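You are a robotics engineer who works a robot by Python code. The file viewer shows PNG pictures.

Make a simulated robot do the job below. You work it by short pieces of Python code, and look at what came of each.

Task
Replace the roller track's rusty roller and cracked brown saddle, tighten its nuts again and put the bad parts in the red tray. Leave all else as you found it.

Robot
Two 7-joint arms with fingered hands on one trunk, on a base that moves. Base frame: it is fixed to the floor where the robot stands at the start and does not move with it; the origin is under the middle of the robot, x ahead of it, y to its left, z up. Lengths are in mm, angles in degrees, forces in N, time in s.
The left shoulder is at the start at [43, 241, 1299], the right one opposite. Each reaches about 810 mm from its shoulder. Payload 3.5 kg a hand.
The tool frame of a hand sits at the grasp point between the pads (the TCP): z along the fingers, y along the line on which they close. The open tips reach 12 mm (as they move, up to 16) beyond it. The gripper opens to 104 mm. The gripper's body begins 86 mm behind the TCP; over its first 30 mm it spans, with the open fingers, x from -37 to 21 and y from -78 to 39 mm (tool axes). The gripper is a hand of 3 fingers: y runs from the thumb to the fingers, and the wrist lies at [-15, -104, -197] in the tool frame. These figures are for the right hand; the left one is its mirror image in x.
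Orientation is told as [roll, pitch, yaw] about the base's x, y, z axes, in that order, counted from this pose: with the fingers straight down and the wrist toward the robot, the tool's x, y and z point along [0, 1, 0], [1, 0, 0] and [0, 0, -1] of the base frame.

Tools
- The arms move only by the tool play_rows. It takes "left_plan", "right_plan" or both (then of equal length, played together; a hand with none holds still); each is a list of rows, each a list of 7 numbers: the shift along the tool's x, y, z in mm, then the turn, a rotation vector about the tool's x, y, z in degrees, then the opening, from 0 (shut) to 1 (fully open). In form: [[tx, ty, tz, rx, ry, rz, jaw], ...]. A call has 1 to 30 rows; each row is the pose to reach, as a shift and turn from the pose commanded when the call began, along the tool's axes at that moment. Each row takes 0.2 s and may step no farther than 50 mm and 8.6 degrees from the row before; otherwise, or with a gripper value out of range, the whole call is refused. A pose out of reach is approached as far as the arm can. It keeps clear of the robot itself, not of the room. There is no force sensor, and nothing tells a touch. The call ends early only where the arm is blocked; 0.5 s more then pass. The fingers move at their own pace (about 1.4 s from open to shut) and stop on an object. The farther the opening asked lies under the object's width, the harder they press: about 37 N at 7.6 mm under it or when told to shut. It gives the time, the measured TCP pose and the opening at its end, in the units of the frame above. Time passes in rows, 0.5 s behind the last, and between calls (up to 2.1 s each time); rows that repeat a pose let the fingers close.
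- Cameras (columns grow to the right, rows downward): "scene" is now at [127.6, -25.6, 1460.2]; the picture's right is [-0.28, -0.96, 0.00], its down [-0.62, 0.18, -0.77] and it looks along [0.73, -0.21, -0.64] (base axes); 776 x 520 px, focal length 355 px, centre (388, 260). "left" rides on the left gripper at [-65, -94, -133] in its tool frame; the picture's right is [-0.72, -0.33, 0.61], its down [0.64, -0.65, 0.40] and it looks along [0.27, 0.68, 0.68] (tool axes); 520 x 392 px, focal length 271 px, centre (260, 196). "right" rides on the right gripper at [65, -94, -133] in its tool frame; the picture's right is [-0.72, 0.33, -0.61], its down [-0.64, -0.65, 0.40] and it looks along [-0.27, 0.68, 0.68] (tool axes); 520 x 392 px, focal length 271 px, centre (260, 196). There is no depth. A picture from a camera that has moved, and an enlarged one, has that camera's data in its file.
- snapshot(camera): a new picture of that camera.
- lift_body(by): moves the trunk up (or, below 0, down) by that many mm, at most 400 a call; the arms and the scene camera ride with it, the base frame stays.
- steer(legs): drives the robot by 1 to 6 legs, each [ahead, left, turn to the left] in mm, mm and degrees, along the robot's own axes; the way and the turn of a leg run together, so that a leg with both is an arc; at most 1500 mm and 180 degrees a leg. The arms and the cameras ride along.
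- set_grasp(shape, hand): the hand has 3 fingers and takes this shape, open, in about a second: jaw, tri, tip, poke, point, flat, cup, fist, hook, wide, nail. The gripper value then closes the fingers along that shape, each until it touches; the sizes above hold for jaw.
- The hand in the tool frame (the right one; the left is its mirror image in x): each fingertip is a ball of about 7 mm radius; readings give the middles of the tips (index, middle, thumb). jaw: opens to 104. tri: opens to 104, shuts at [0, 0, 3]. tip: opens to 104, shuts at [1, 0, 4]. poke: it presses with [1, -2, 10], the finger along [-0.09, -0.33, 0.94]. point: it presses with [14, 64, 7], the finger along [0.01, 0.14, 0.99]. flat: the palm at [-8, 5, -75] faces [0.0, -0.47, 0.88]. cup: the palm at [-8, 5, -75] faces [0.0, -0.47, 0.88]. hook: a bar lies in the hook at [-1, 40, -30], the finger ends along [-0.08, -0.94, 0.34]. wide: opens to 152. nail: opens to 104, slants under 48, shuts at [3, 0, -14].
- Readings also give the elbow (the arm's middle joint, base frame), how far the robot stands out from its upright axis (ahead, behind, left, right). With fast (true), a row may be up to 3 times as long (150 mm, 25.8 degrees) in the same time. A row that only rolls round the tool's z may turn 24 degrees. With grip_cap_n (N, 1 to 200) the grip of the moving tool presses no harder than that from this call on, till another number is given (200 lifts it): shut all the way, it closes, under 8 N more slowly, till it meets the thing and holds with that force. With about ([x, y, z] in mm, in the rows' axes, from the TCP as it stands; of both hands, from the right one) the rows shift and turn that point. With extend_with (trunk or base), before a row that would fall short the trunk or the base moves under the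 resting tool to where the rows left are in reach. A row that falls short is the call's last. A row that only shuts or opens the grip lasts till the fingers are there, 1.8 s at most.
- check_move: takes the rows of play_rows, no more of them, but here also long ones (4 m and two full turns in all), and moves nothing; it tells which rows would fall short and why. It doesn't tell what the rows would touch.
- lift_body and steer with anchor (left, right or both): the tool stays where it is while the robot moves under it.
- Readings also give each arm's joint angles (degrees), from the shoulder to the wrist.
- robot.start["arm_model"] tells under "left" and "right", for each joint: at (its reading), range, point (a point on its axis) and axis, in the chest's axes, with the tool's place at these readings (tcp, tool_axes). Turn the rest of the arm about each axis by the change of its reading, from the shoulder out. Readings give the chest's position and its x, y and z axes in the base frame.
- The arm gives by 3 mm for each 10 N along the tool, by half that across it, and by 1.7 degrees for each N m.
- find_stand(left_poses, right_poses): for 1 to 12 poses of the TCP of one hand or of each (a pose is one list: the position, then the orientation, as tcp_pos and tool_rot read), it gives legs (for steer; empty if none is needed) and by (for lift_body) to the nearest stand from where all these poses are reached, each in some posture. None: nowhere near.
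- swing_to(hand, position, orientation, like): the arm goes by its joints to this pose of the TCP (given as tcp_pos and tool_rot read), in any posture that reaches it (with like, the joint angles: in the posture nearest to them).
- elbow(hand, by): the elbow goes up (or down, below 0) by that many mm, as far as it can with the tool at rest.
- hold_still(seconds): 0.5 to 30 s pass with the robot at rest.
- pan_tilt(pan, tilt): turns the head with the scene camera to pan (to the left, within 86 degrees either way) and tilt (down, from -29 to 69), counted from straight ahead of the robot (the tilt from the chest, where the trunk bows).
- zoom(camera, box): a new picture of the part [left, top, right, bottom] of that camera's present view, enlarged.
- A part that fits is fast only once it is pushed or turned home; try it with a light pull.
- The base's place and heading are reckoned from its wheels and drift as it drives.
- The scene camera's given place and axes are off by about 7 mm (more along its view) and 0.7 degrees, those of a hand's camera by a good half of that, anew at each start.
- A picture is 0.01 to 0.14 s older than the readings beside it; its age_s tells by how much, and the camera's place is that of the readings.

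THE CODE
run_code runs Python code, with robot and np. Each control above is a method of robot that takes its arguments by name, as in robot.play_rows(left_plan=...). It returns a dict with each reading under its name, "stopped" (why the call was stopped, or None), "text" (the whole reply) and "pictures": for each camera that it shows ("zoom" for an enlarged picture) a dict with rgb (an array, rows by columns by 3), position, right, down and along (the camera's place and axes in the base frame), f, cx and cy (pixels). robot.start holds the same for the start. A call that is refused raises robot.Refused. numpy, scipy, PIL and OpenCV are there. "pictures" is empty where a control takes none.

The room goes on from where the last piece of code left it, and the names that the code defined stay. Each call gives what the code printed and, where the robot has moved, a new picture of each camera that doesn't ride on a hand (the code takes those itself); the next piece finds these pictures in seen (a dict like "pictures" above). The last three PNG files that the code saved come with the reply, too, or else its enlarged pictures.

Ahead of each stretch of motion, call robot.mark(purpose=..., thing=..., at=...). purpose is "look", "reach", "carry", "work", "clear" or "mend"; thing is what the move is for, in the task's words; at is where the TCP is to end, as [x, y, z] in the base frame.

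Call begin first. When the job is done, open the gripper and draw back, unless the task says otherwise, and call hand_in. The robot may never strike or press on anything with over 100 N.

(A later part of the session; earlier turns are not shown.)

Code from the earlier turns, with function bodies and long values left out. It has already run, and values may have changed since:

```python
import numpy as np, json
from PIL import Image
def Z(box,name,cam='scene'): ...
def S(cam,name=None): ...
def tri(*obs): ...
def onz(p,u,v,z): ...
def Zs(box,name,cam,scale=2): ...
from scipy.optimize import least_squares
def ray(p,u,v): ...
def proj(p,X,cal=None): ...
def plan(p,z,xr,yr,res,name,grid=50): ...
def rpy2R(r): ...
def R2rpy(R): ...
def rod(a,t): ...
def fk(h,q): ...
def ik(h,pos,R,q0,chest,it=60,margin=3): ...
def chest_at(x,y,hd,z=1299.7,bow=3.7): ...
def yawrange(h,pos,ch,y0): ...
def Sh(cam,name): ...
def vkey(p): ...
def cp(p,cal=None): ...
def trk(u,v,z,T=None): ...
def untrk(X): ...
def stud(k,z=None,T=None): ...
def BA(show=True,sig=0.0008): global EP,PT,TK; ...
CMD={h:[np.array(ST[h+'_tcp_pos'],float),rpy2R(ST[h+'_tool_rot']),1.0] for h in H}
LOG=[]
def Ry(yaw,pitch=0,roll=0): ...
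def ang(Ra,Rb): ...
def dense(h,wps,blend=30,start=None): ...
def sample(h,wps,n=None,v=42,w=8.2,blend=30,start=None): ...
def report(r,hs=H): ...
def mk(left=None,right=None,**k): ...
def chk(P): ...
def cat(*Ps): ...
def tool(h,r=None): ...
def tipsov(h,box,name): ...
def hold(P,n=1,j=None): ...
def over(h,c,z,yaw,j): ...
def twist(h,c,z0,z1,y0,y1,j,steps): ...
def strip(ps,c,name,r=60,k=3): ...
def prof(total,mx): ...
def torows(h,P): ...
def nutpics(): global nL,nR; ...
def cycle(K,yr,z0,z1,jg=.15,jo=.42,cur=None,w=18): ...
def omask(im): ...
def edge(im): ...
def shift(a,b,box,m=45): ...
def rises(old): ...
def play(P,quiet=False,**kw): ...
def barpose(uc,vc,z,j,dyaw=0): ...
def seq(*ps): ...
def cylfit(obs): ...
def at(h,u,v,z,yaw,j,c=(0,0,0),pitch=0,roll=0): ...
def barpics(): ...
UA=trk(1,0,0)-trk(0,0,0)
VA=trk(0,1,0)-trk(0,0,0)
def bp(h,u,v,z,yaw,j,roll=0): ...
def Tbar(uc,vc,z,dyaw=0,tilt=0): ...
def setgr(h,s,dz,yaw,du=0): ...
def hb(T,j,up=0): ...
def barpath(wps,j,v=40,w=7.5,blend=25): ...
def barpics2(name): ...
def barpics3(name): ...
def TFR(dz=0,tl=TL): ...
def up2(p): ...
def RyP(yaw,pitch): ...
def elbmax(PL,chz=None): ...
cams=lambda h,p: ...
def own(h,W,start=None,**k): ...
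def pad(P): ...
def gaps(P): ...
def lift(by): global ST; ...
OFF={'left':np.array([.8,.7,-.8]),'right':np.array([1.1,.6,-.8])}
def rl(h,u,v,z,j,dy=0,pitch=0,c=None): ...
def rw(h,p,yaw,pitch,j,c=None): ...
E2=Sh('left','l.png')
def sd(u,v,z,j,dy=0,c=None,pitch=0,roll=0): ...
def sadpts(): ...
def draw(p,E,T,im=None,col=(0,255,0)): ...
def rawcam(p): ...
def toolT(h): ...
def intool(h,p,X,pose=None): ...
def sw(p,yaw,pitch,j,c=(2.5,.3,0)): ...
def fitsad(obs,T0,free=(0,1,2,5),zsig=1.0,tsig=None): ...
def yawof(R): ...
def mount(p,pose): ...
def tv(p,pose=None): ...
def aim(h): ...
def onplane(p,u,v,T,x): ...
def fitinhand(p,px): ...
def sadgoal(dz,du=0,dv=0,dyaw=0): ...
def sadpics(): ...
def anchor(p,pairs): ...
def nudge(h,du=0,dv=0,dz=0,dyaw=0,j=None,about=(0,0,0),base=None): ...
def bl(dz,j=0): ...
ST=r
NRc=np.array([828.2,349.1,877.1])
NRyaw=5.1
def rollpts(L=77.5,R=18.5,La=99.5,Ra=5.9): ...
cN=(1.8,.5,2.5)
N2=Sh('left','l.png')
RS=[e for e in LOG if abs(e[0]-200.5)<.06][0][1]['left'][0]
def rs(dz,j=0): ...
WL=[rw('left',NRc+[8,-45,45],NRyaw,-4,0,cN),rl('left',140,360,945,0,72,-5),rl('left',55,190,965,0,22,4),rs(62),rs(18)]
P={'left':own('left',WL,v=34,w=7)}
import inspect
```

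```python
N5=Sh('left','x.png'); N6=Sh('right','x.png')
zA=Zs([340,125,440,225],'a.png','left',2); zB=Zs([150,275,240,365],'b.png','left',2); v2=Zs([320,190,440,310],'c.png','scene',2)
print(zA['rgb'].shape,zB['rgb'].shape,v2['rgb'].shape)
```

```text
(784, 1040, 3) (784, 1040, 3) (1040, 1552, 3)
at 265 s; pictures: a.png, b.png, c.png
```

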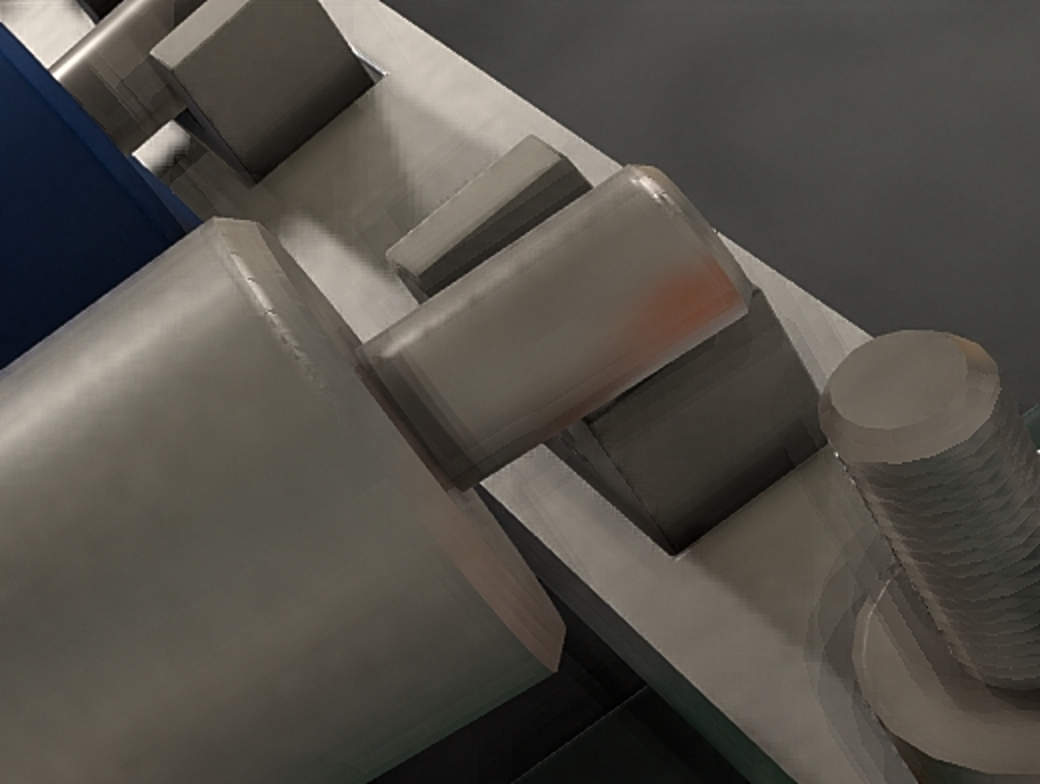

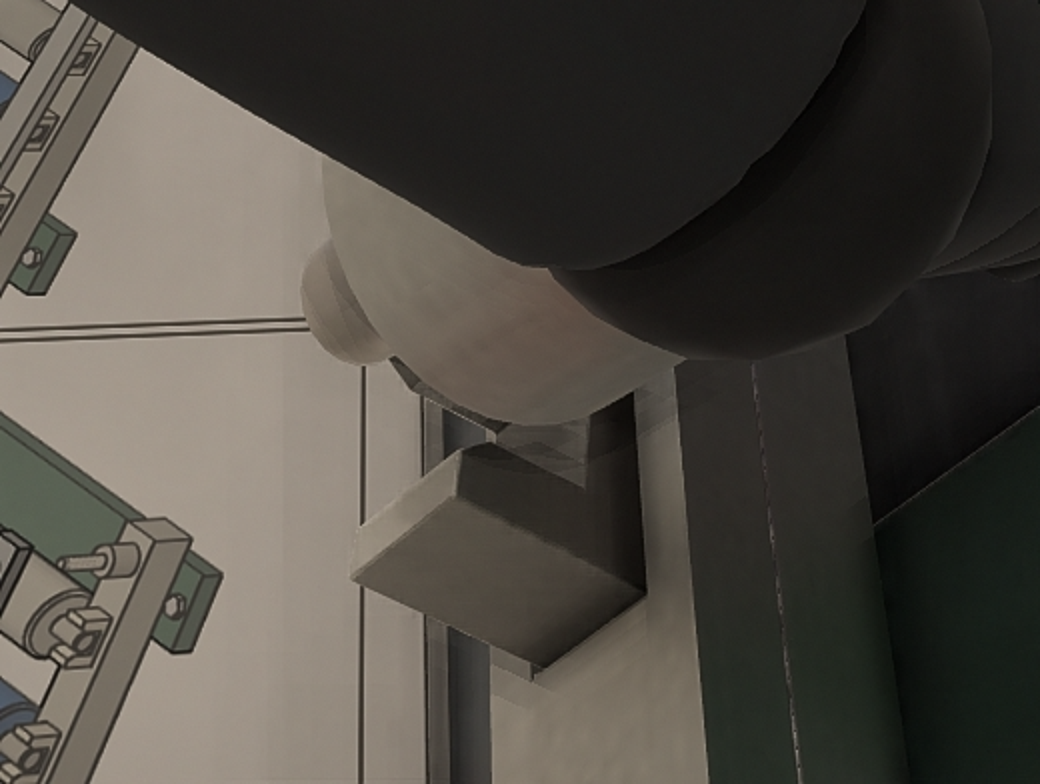

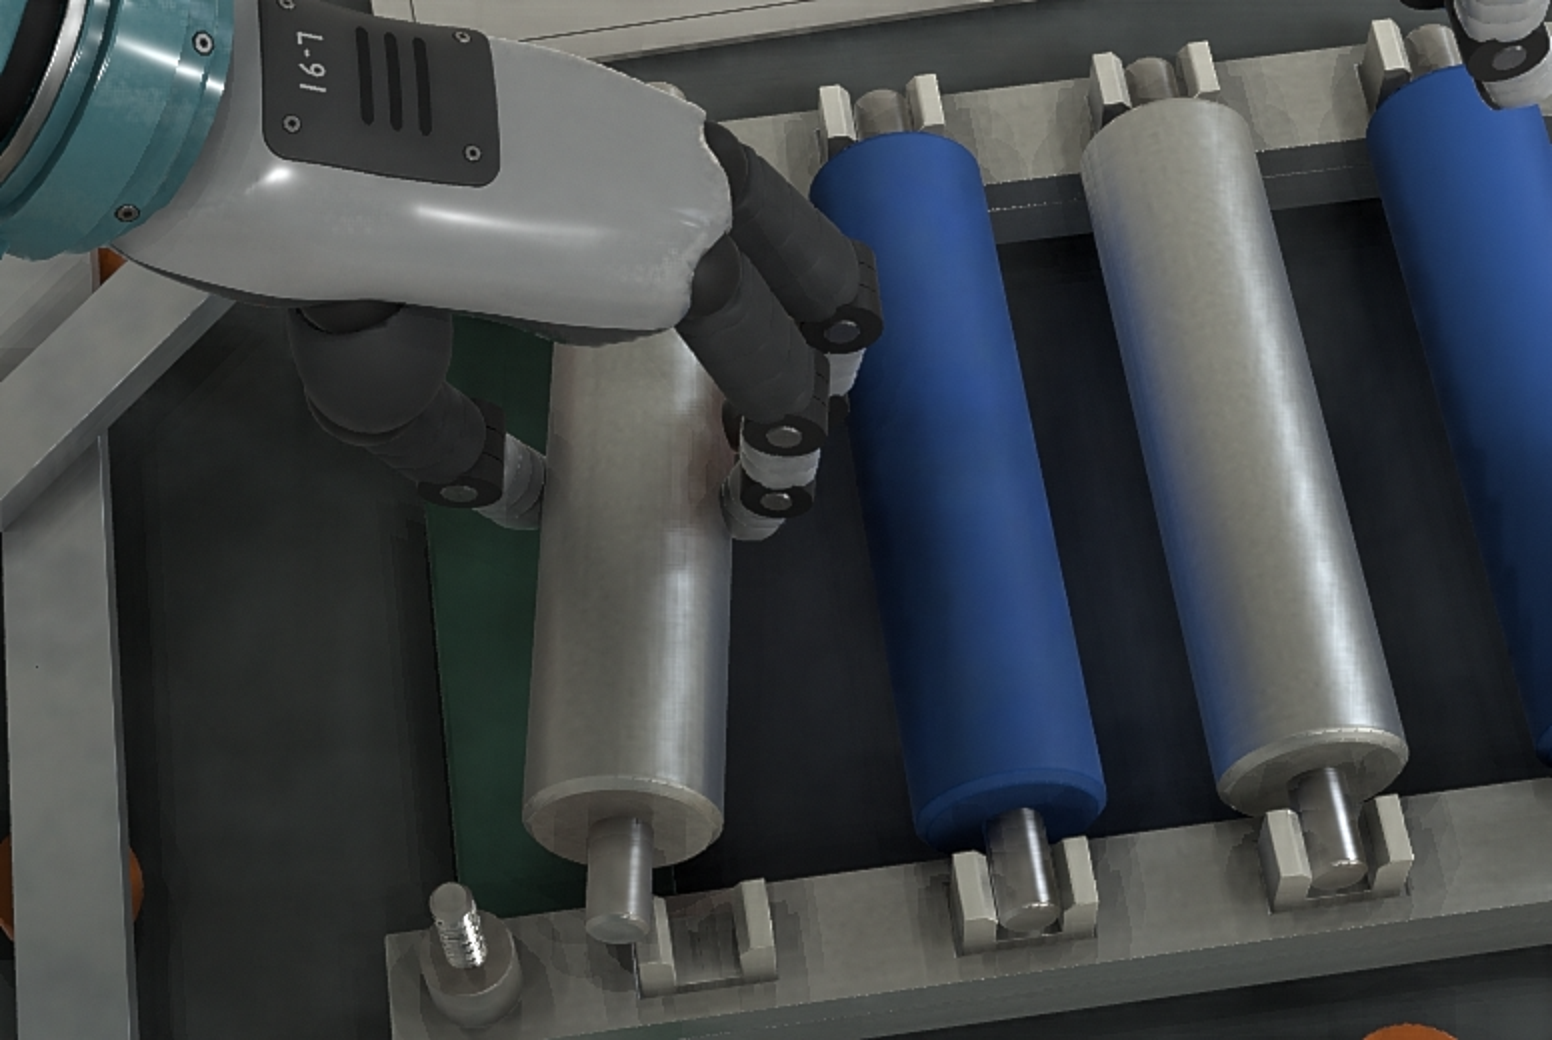

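```python
v2a=anchor(v2,[(stud('NL',928.5),np.array([451,897.])),(trk(-99.5,62,895),np.array([1030,917.])),(trk(-99.5,0,895),np.array([1337,875.]))])
for u,v in((-99.5,62),(-99.5,0),(99.5,62),(99.5,0)): print(proj(v2a,trk(u,v,895)).round(0))
pA=tv(zA,aim('left'));pB=tv(zB,aim('left'));pF=tv(N5,aim('left'))
print('stud in left', proj(pA,stud('NL',928.5)), 'seen (897,381)')
def rfit(sil,rim,pts,x0):
    def TT(x):
        c=trk(x[0],x[1],x[2]);a=np.radians(x[3]);t=np.radians(x[4])
        d=np.cos(t)*(np.cos(a)*UA+np.sin(a)*VA)+np.sin(t)*np.array([0,0,1.]);return c,d
    def f(x):
        c,d=TT(x);r=[]
        for p,u,v,R in sil:
            o,w=ray(p,u,v);n=np.cross(w,d);n/=np.linalg.norm(n);r.append(abs((o-c)@n)-R)
        for p,u,v,s,R in rim:
            o,w=ray(p,u,v);cc=c+s*d;X=o+w*((cc-o)@d)/(w@d);r.append((np.linalg.norm(X-cc)-R)*abs(w@d))
        for p,u,v,s in pts:
            o,w=ray(p,u,v);e=c+s*d-o;r+=list(e-w*(e@w))
        return np.array(r)
    s=least_squares(f,x0);print(s.x.round(2),'res',s.fun.round(1));c,d=TT(s.x)
    print('near',untrk(c-93*d),'far',untrk(c+93*d));return c,d
sil=[(pA,360,347,5.9),(pA,628,168,5.9),(pA,465,490,5.9),(pA,748,312,5.9),(pA,213,217,18.5),(pA,558,671,18.5),(pA,0,369,18.5),(pA,370,783,18.5),
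 (v2a,553,345,18.5),(v2a,525,800,18.5),(v2a,724,810,18.5),(v2a,733,545,18.5)]
rim=[(pB,322,170,76,18.5),(pB,545,424,76,18.5),(pB,385,345,76,18.5),(pB,302,290,98.5,5.9),(pB,360,366,98.5,5.9)]
pts=[(v2a,617,923,-99.5),(v2a,623,825,-77.5)]
c,d=rfit(sil,rim,pts,[0,124,913,-6,0])
def RT_(c,d):
    y=np.cross([0,0,1],d);y/=np.linalg.norm(y);return c,np.stack([d,y,np.cross(d,y)],1)
Image.fromarray(draw(pF,rollpts(),RT_(c,d))).save('a.png');Image.fromarray(draw(v2a,rollpts(),RT_(c,d))).save('b.png')
```

```text
anchor [0.63 1.42] [-0.9 -4.  -5.   2.9  6.   1.3]
[1025.  920.]
[1343.  876.]
[873.  98.]
[1148.   65.]
stud in left [885.4643303  370.84441451] seen (897,381)
[  1.1  124.   910.12  -8.56  -1.58] res [ 0.  -0.1  0.   0.1  0.5  0.6  0.7  0.7  0.5  0.1  0.5  0.7  0.2  0.1
  0.2 -0.4 -0.3 -0.7 -0.1 -0.3  0.8 -0.   0.4]
near [-90.8 137.7 912.7] far [ 93.  110.2 907.6]
at 265 s; pictures: a.png, b.png
```

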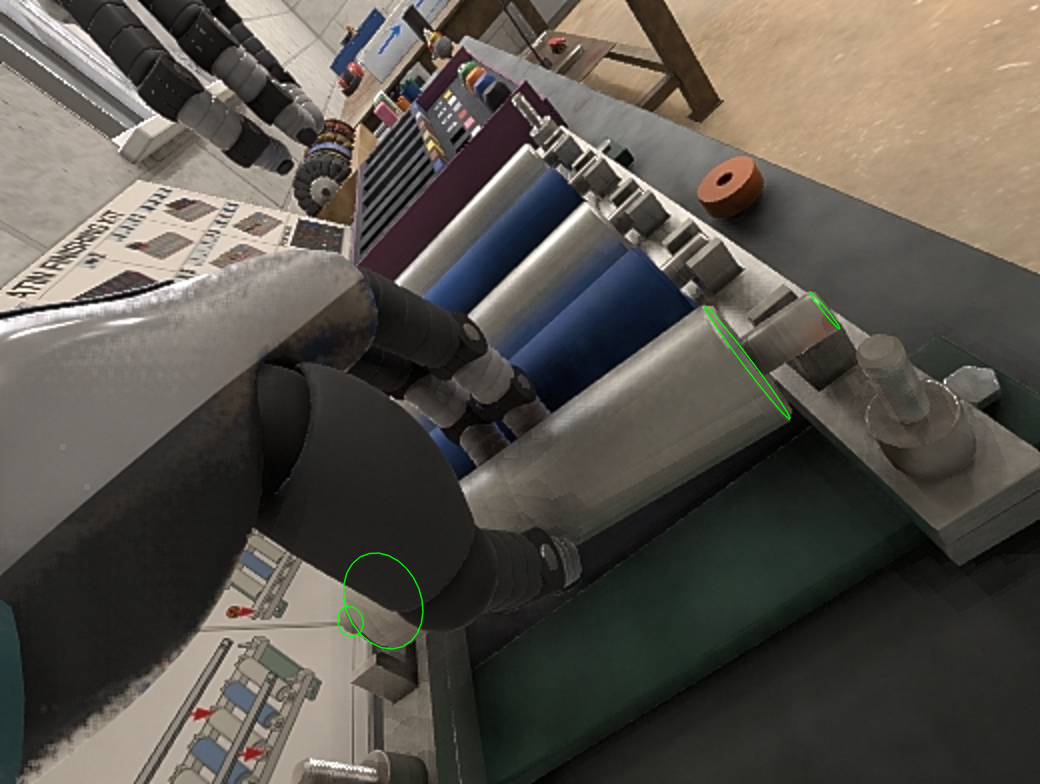

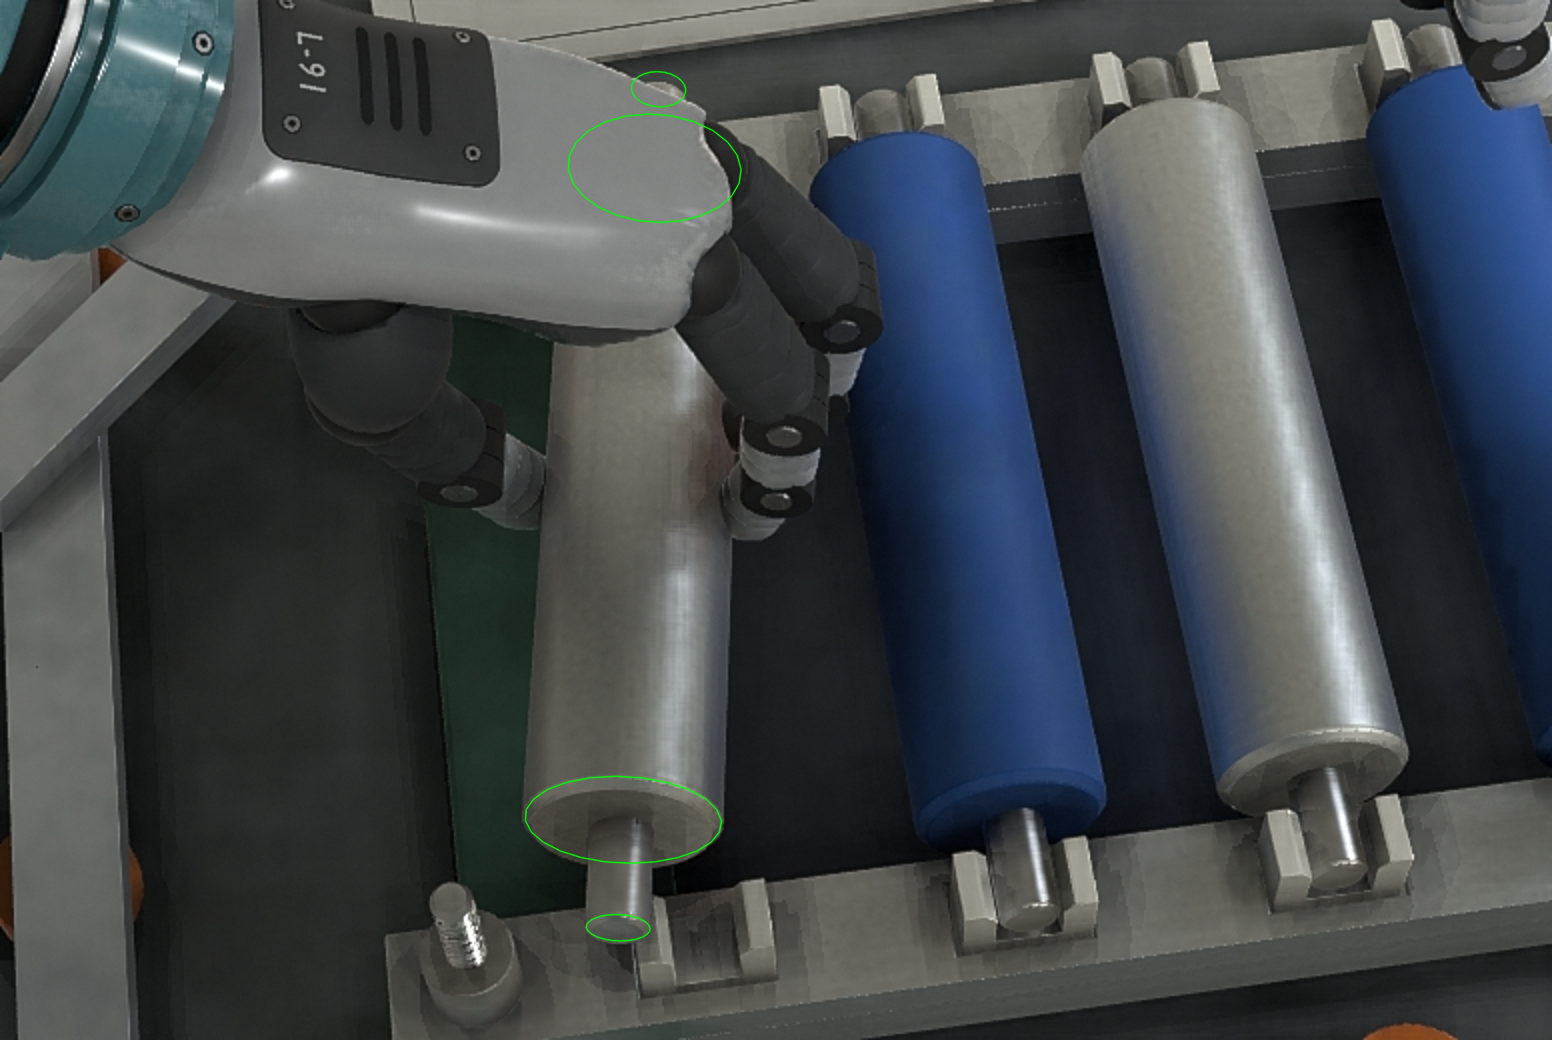

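```python
b0=[CMD['left'][0].copy(),CMD['left'][1].copy(),0]
ab=b0[1].T@(c-aim('left')[0]);print(ab)
W=[nudge('left',0,0,4,1,about=ab,base=b0),nudge('left',-.4,0,4,4.5,about=ab,base=b0),nudge('left',-.8,0,3,7.5,about=ab,base=b0),nudge('left',-1,0,2,8.5,about=ab,base=b0)]
robot.mark(purpose='carry',thing='new roller',at=[float(x) for x in W[-1][0]])
r=play({'left':W})
N5=Sh('left','x.png')
zA=Zs([340,115,440,215],'a.png','left',2); zB=Zs([150,275,240,365],'b.png','left',2); v2=Zs([320,190,440,310],'c.png','scene',2)
print(ST['left_fingertips'])
```

```text
[2.43416494 0.22475074 5.06853802]
left pos [671.  -74.7 917.3] rot [0.2, -9.9, -77.5] w 25.2 | err [ 1.1  0.3 -0.9] [ 0.1 -0.2 -0.2] elb [454.2, 259.0, 1072.3] q [36.5, 26.9, -50.3, 97.1, 66.5, -57.8, -34.8]
t 265.9 stopped None chest [268.0, -100.9, 1299.5]
[[-8.7, 19.1, 4.3], [8.6, 22.5, 3.4], [-1.9, -24.8, 3.1]]
at 266 s; pictures: scene, a.png, b.png, c.png
```

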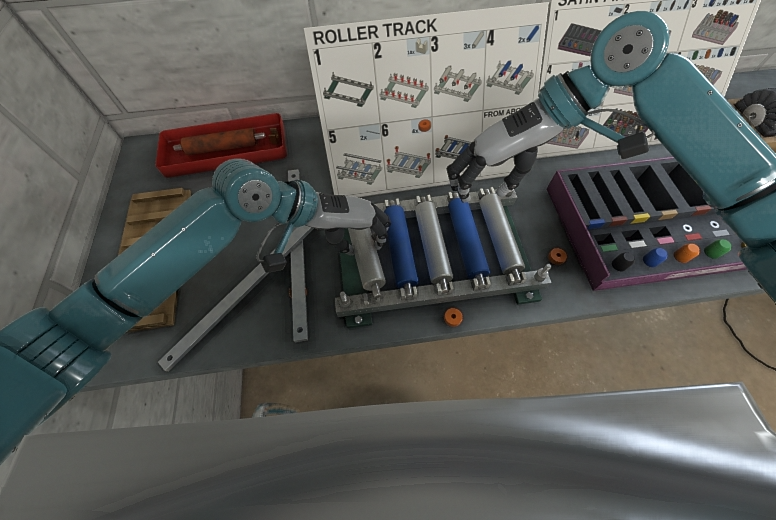

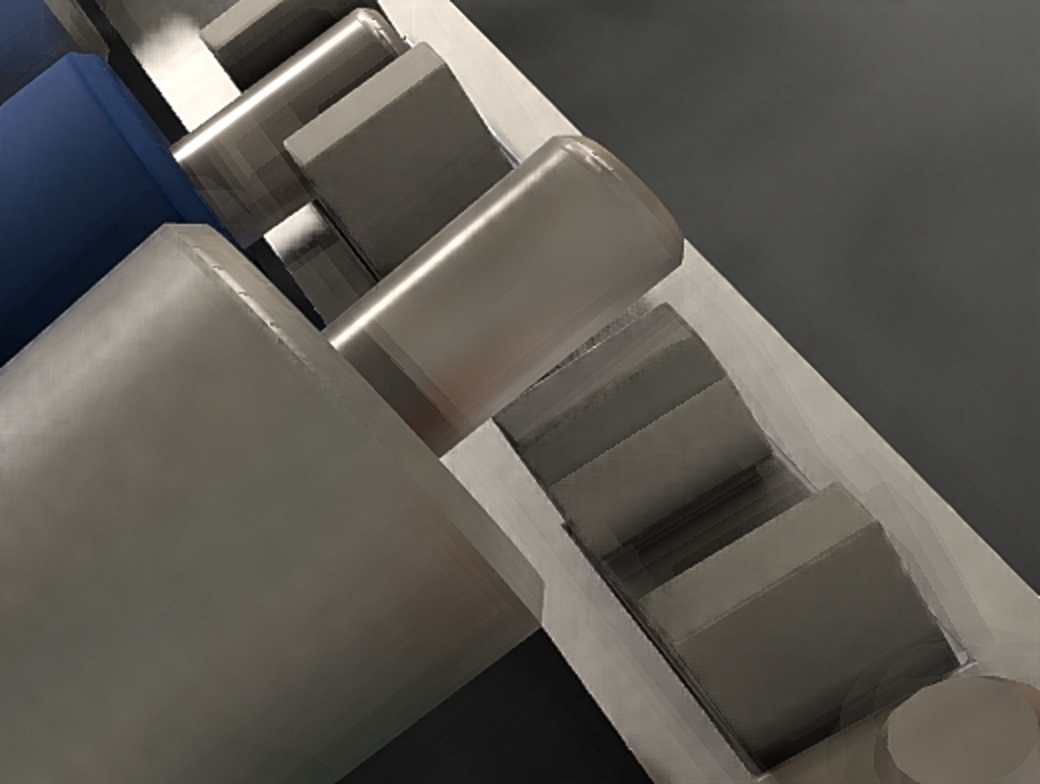

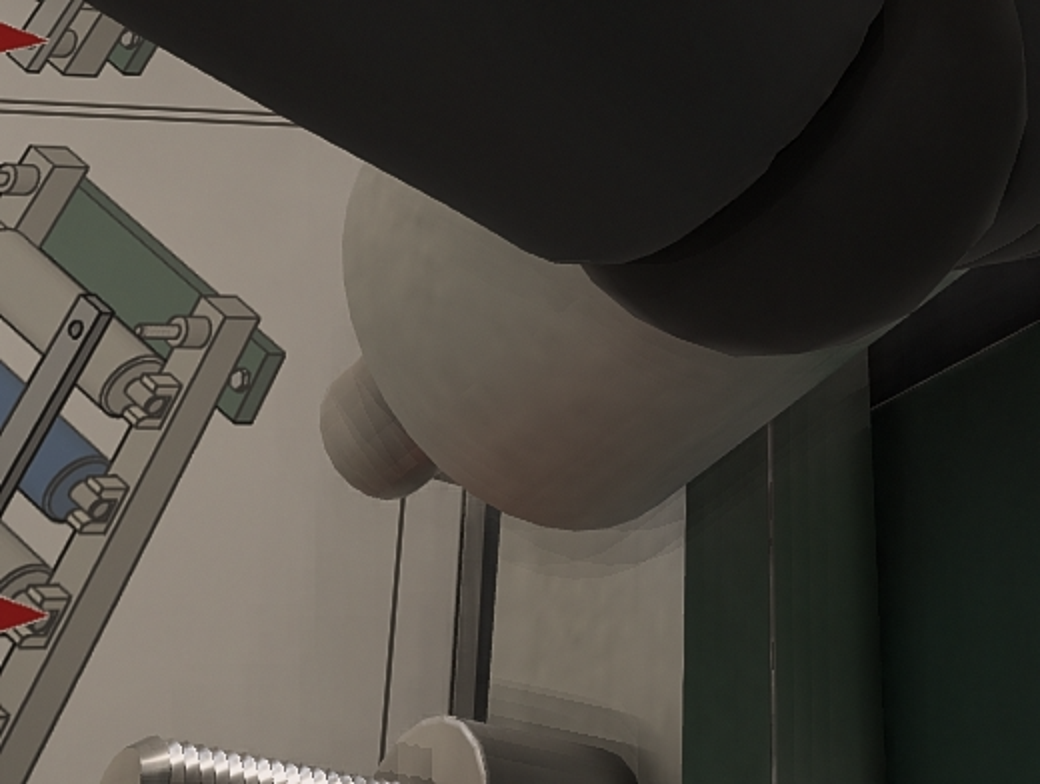

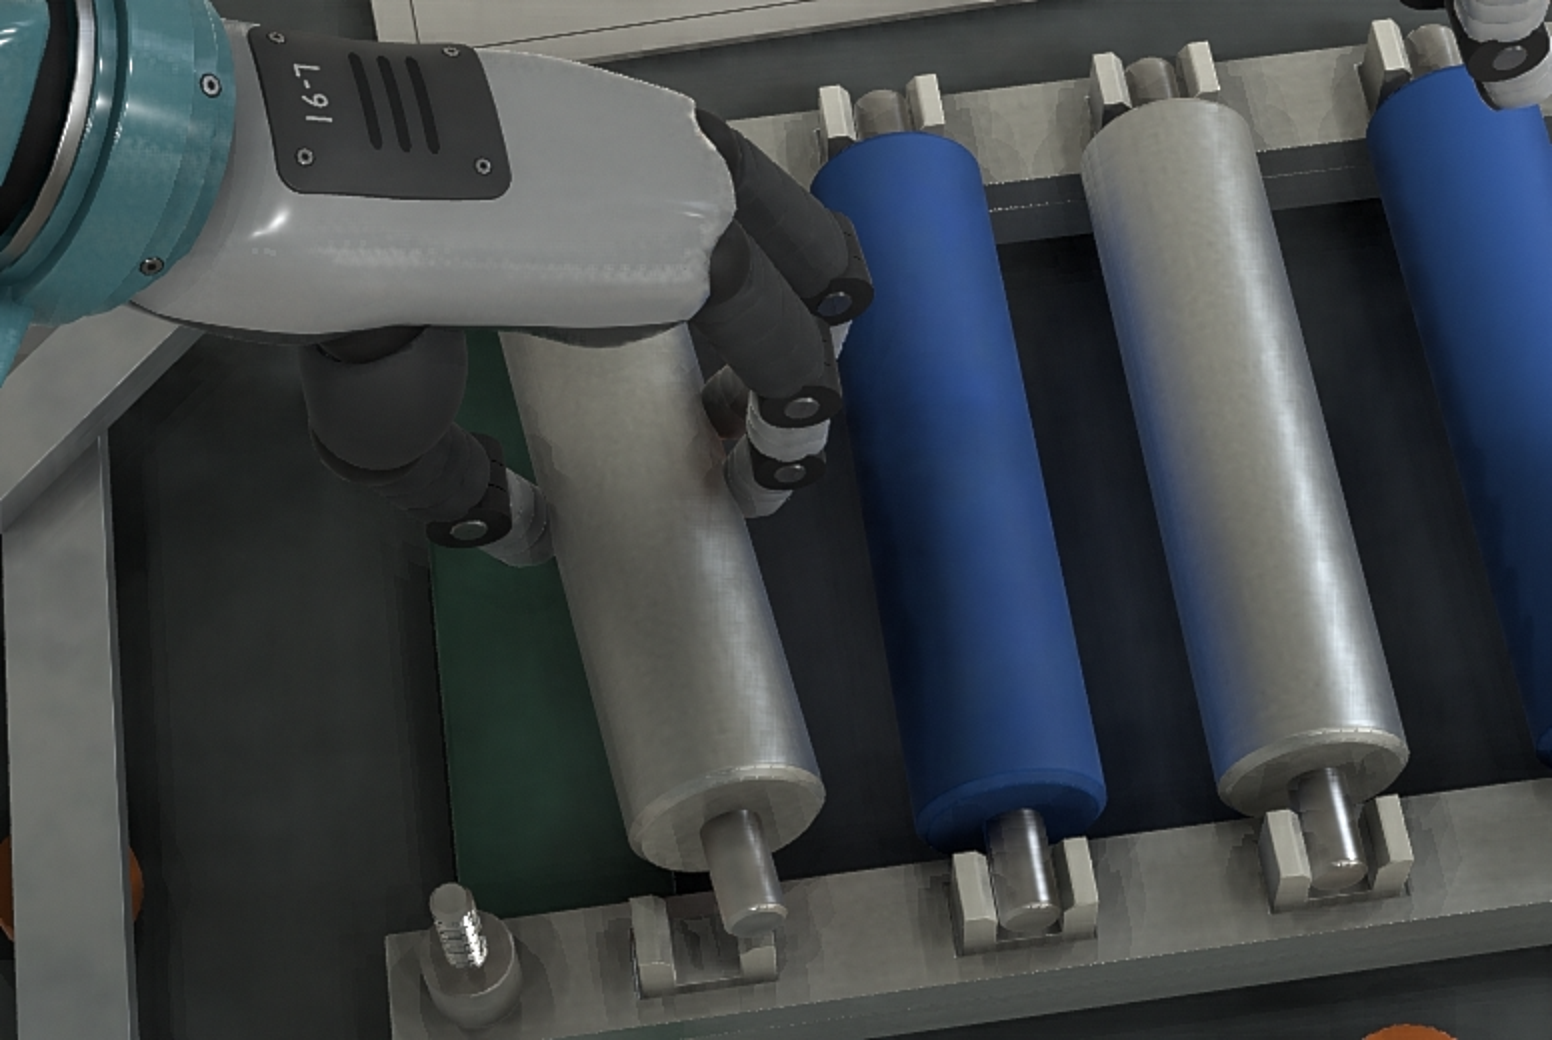

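```python
v2a=anchor(v2,[(stud('NL',928.5),np.array([451,897.])),(trk(-99.5,62,895),np.array([1030,917.])),(trk(-99.5,0,895),np.array([1337,875.]))])
pA=tv(zA,aim('left'));pB=tv(zB,aim('left'));pF=tv(N5,aim('left'))
print('stud in left', proj(pA,stud('NL',928.5)), 'seen (962,735)')
sil=[(pA,322,331,5.9),(pA,553,138,5.9),(pA,440,458,5.9),(pA,683,263,5.9),(pA,163,225,18.5),(pA,542,626,18.5),(pA,0,367,18.5),(pA,338,783,18.5),(pB,686,484,18.5),(pB,868,343,18.5),
 (v2a,499,335,18.5),(v2a,628,828,18.5),(v2a,823,790,18.5),(v2a,748,520,18.5)]
rim=[(pB,343,245,76,18.5),(pB,575,529,76,18.5),(pB,435,465,76,18.5),(pB,320,420,98.5,5.9),(pB,388,499,98.5,5.9)]
pts=[(v2a,758,920,-99.5),(v2a,728,818,-77.5)]
c,d=rfit(sil,rim,pts,[0,124,913,4,0])
# where the fit puts the slot, by the same views
for nm,(u_,v_) in dict(a=(-99.5,124),).items(): print(proj(v2a,trk(u_,v_,902.5)),proj(v2a,trk(u_,v_,895)))
print(np.degrees(np.arctan2(*(CMD['left'][1].T@d)[[1,0]])), CMD['left'][1].T@d, CMD['left'][1].T@(c-aim('left')[0]))
```

```text
anchor [0.66 1.56] [-1.  -4.  -5.   3.   6.1  1.3]
stud in left [943.77382935 736.26563587] seen (962,735)
[ -2.53 125.03 912.12   6.84  -2.56] res [ 0.1 -0.1  0.1  0.2  0.5  0.6  0.7  0.7  0.3  0.2  0.4  0.1 -0.   1.
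  0.3  0.   0.2 -0.2 -0.5 -0.1  0.2 -0.   0.1 -0.1  0. ]
near [-94.8 113.9 916.3] far [ 89.7 136.2 908. ]
[701.03159146 949.08928128] [703.11049356 964.14431617]
1.1905479628671614 [0.99858146 0.02075249 0.04903464] [-0.01523289 -1.16600443  4.82645478]
at 266 s; pictures: none, as the robot has not moved
```

```python
def rollfix(c,d,tgt,fr=1.,ft=1.,j=0,base=None):
    p,R,_=base or CMD['left'];p=p+OFF['left']
    a=np.arctan2(d@VA,d@UA);t=np.arcsin(d[2]);side=np.cross([0,0,1],d);side/=np.linalg.norm(side)
    Q=rod([0,0,1],-a*fr)@rod(side,t*ft)
    return [tgt+Q@(p-c)-OFF['left'],Q@R,j]
b0=[CMD['left'][0].copy(),CMD['left'][1].copy(),0]
W=[rollfix(c,d,trk(-1.5,124.6,913),.2,.7,base=b0),rollfix(c,d,trk(-.5,124.3,913),.65,1,base=b0),rollfix(c,d,trk(0,124,911.5),1,1,base=b0)]
Q=W[-1][1]@b0[1].T;print(Q@d,UA)
robot.mark(purpose='carry',thing='new roller',at=[float(x) for x in W[-1][0]])
r=play({'left':W})
N5=Sh('left','x.png')
zA=Zs([340,115,440,215],'a.png','left',2); zB=Zs([150,275,240,365],'b.png','left',2); v2=Zs([320,190,440,310],'c.png','scene',2)
print(ST['left_fingertips'])
```

```text
[ 9.97292776e-01  7.35331200e-02 -1.29159903e-15] [0.99729278 0.07353312 0.        ]
left pos [673.  -77.1 916.1] rot [2.8, -10.3, -84.5] w 25.1 | err [ 0.7 -1.2 -1.5] [-0.2 -0.2  0.1] elb [459.3, 250.6, 1075.8] q [38.4, 26.3, -51.2, 94.2, 71.5, -58.9, -44.4]
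t 267.0 stopped None chest [267.9, -100.8, 1299.5]
[[-8.4, 21.2, 3.6], [10.1, 20.4, 3.8], [-4.3, -25.2, 3.5]]
at 267 s; pictures: scene, a.png, b.png, c.png
```

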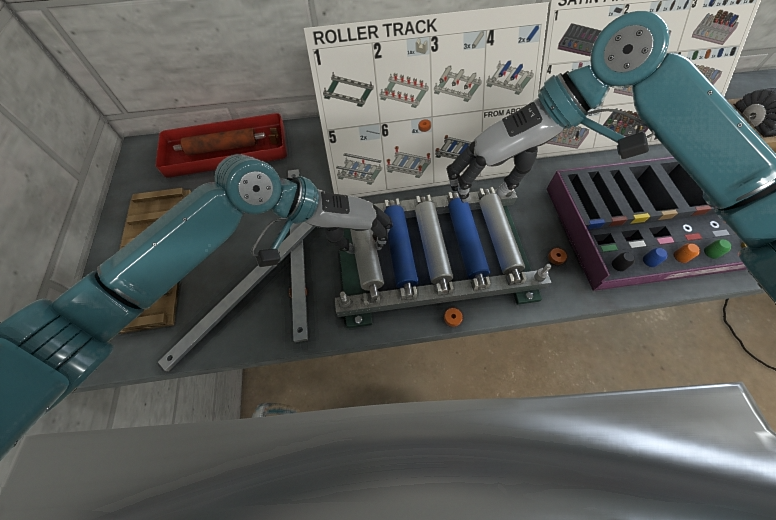

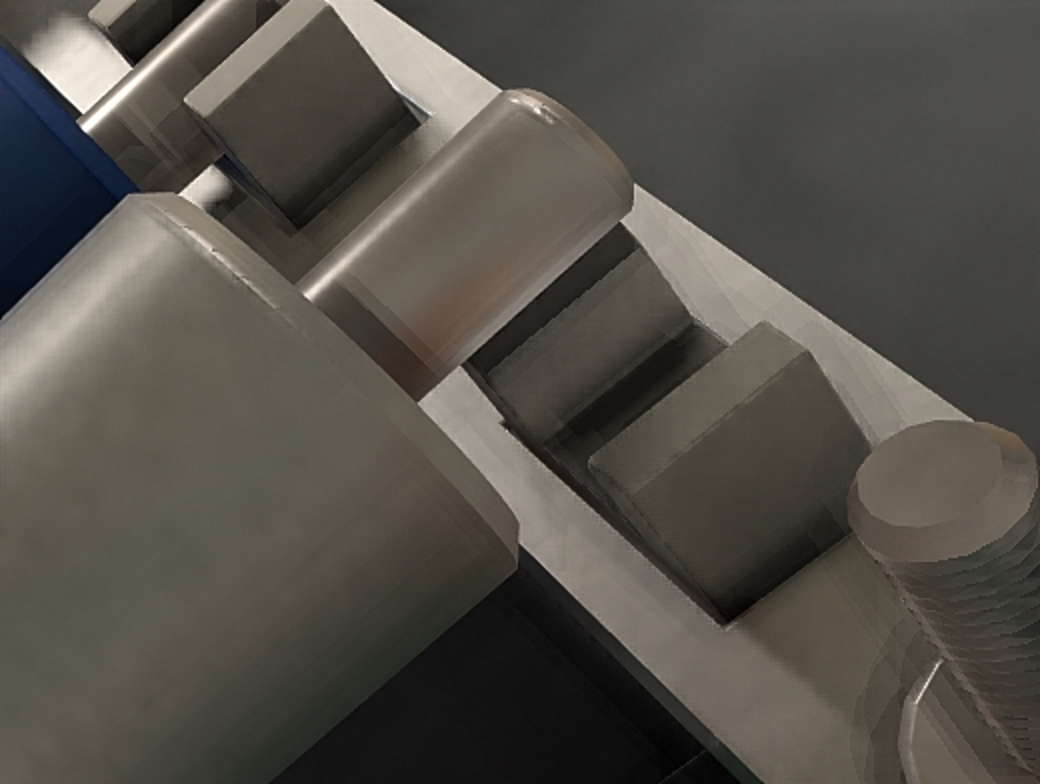

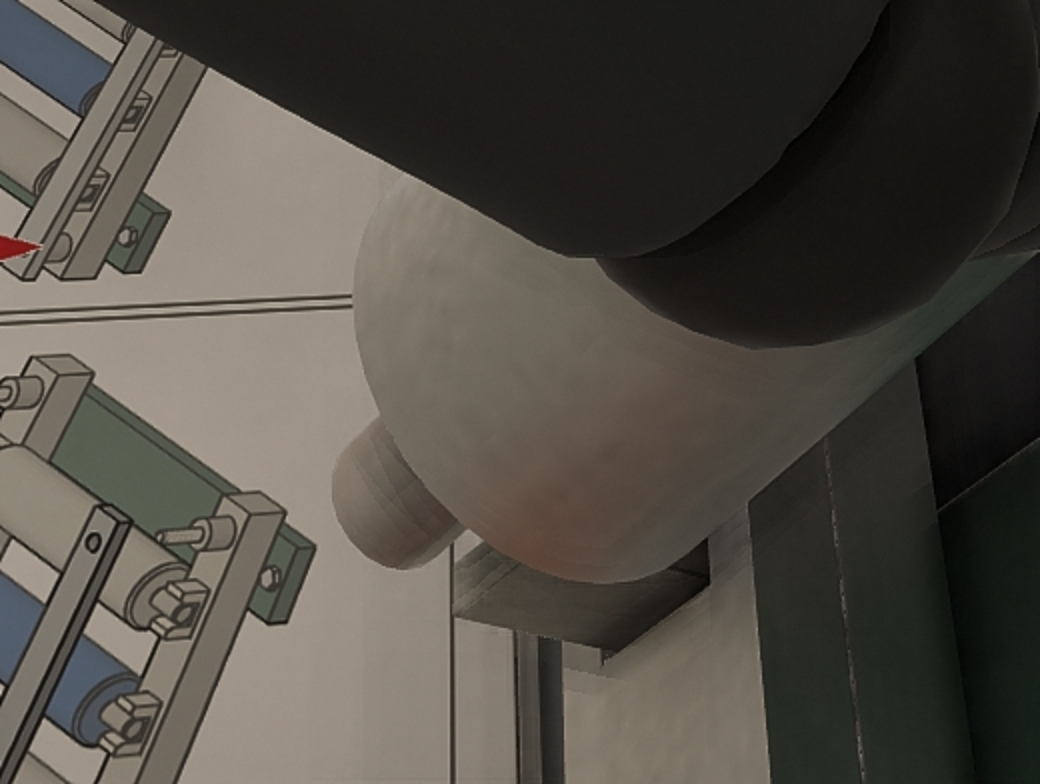

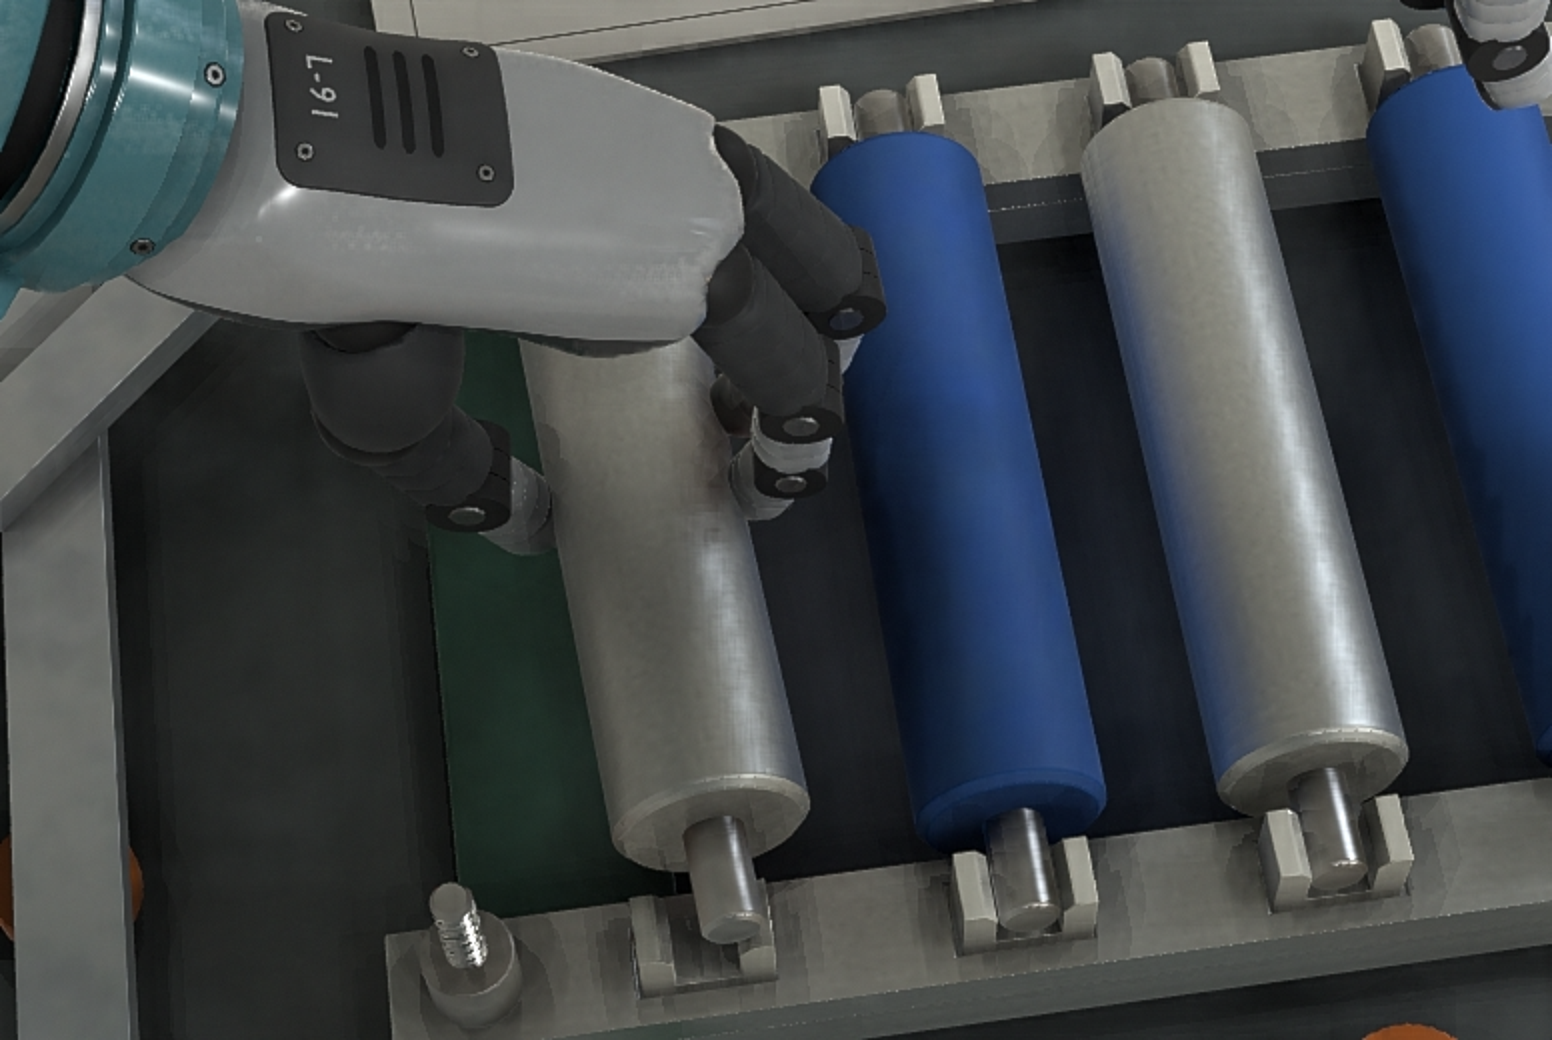

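```python
v2a=anchor(v2,[(stud('NL',928.5),np.array([451,897.])),(trk(-99.5,62,895),np.array([1030,917.])),(trk(-99.5,0,895),np.array([1337,875.]))])
pA=tv(zA,aim('left'));pB=tv(zB,aim('left'));pF=tv(N5,aim('left'))
print('stud in left', proj(pA,stud('NL',928.5)), 'seen (929,473)')
sil=[(pA,293,286,5.9),(pA,503,91,5.9),(pA,420,402,5.9),(pA,632,209,5.9),(pA,128,195,18.5),(pA,518,568,18.5),(pA,0,319,18.5),(pA,270,783,18.5),(pB,749,500,18.5),(pB,916,358,18.5),
 (v2a,520,343,18.5),(v2a,611,828,18.5),(v2a,808,795,18.5),(v2a,749,520,18.5)]
rim=[(pB,353,290,76,18.5),(pB,610,583,76,18.5),(pB,462,525,76,18.5),(pB,332,490,98.5,5.9),(pB,400,569,98.5,5.9)]
pts=[(v2a,736,925,-99.5),(v2a,711,825,-77.5)]
c,d=rfit(sil,rim,pts,[0,124,913,4,0])
print(CMD['left'][1].T@d, CMD['left'][1].T@(c-aim('left')[0]))
print(ST['text'])
N6=Sh('right','b.png')
```

```text
anchor [0.63 1.44] [-1.  -4.  -5.   3.   6.   1.3]
stud in left [915.03629918 471.20450783] seen (929,473)
[-6.5000e-01  1.2393e+02  9.1110e+02  3.7300e+00 -4.1000e-01] res [ 0.1 -0.   0.2  0.2  0.6  0.6  0.7  0.6  0.2  0.4  0.   0.4  0.2  0.9
  0.4  0.1  0.3 -0.1 -0.5 -0.3  0.4 -0.1  0.5 -0.3  0.2]
near [-93.4 117.8 911.8] far [ 92.1 130.1 910.4]
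[ 0.99800395 -0.0446482   0.04466155] [-0.68047809 -1.18350991  5.1970958 ]
clock: 267.0
left_tcp_pos: [673.0, -77.1, 916.1]
left_tool_rot: [2.8, -10.3, -84.5]
left_width: 25.1
left_shape: jaw
left_fingertips: [[-8.4, 21.2, 3.6], [10.1, 20.4, 3.8], [-4.3, -25.2, 3.5]]
left_joint angles: [38.4, 26.3, -51.2, 94.2, 71.5, -58.9, -44.4]
left_elbow: [459.3, 250.6, 1075.8]
right_tcp_pos: [686.5, -261.8, 1022.1]
right_tool_rot: [-0.3, -4.0, 94.1]
right_width: 43.7
right_shape: jaw
right_fingertips: [[6.0, 28.2, 4.1], [-10.7, 29.1, 3.5], [0.6, -29.3, 3.2]]
right_joint angles: [48.4, 39.1, -39.5, 96.1, 90.4, -84.5, -54.2]
right_elbow: [476.1, -518.2, 1138.8]
left joints allow a turn about the tool's z of: [150.0, -100.0]
trunk travel left (down, up): [-394.0, 360.0]
robot x, y, heading: [244.7, -98.4, 0.0]
stands out: [515.0, 240.0, 430.0, 494.0]
chest position: [267.9, -100.8, 1299.5]
chest axes: [[0.9979, 0.0007, -0.0649], [-0.0007, 1.0, 0.0], [0.0649, 0.0, 0.9979]]
head pan, tilt: [-4.1, 62.0]
at 267 s; pictures: b.png
```

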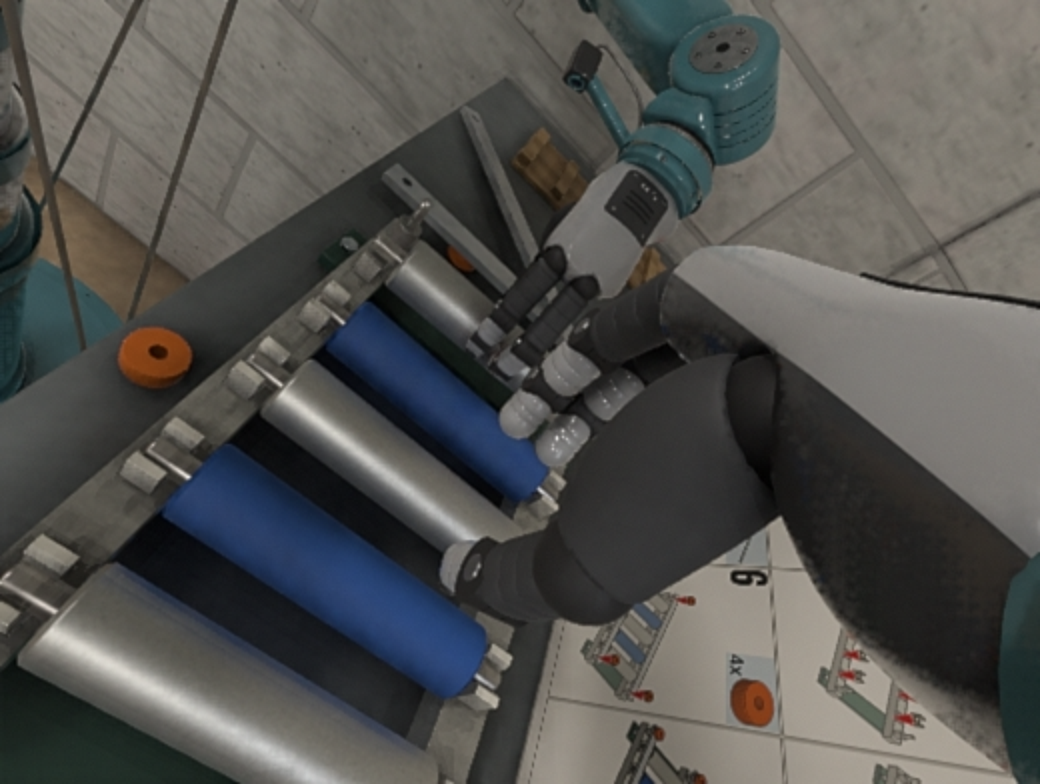

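```python
b0=[CMD['left'][0].copy(),CMD['left'][1].copy(),0]
W=[rollfix(c,d,trk(-.3,124,911),1.0,1,base=b0),rollfix(c,d,trk(0,124,909),1.25,1,base=b0),rollfix(c,d,trk(0,124,905),1.25,1,base=b0)]
robot.mark(purpose='carry',thing='new roller',at=[float(x) for x in W[-1][0]])
r=play({'left':W})
zA=Zs([340,115,440,215],'a.png','left',2); zB=Zs([150,275,240,365],'b.png','left',2); v2=Zs([320,190,440,310],'c.png','scene',2)
print(ST['left_fingertips'])
```

```text
left pos [673.4 -74.8 911.1] rot [2.8, -9.8, -89.3] w 25.1 | err [ 0.5  1.  -0.4] [ 0.2  0.2 -0. ] elb [468.1, 246.2, 1082.5] q [39.9, 25.1, -51.8, 90.3, 75.6, -61.0, -51.5]
t 267.9 stopped None chest [268.0, -100.8, 1299.5]
[[-8.4, 21.2, 3.6], [10.1, 20.4, 3.8], [-4.3, -25.2, 3.5]]
at 268 s; pictures: scene, a.png, b.png, c.png
```

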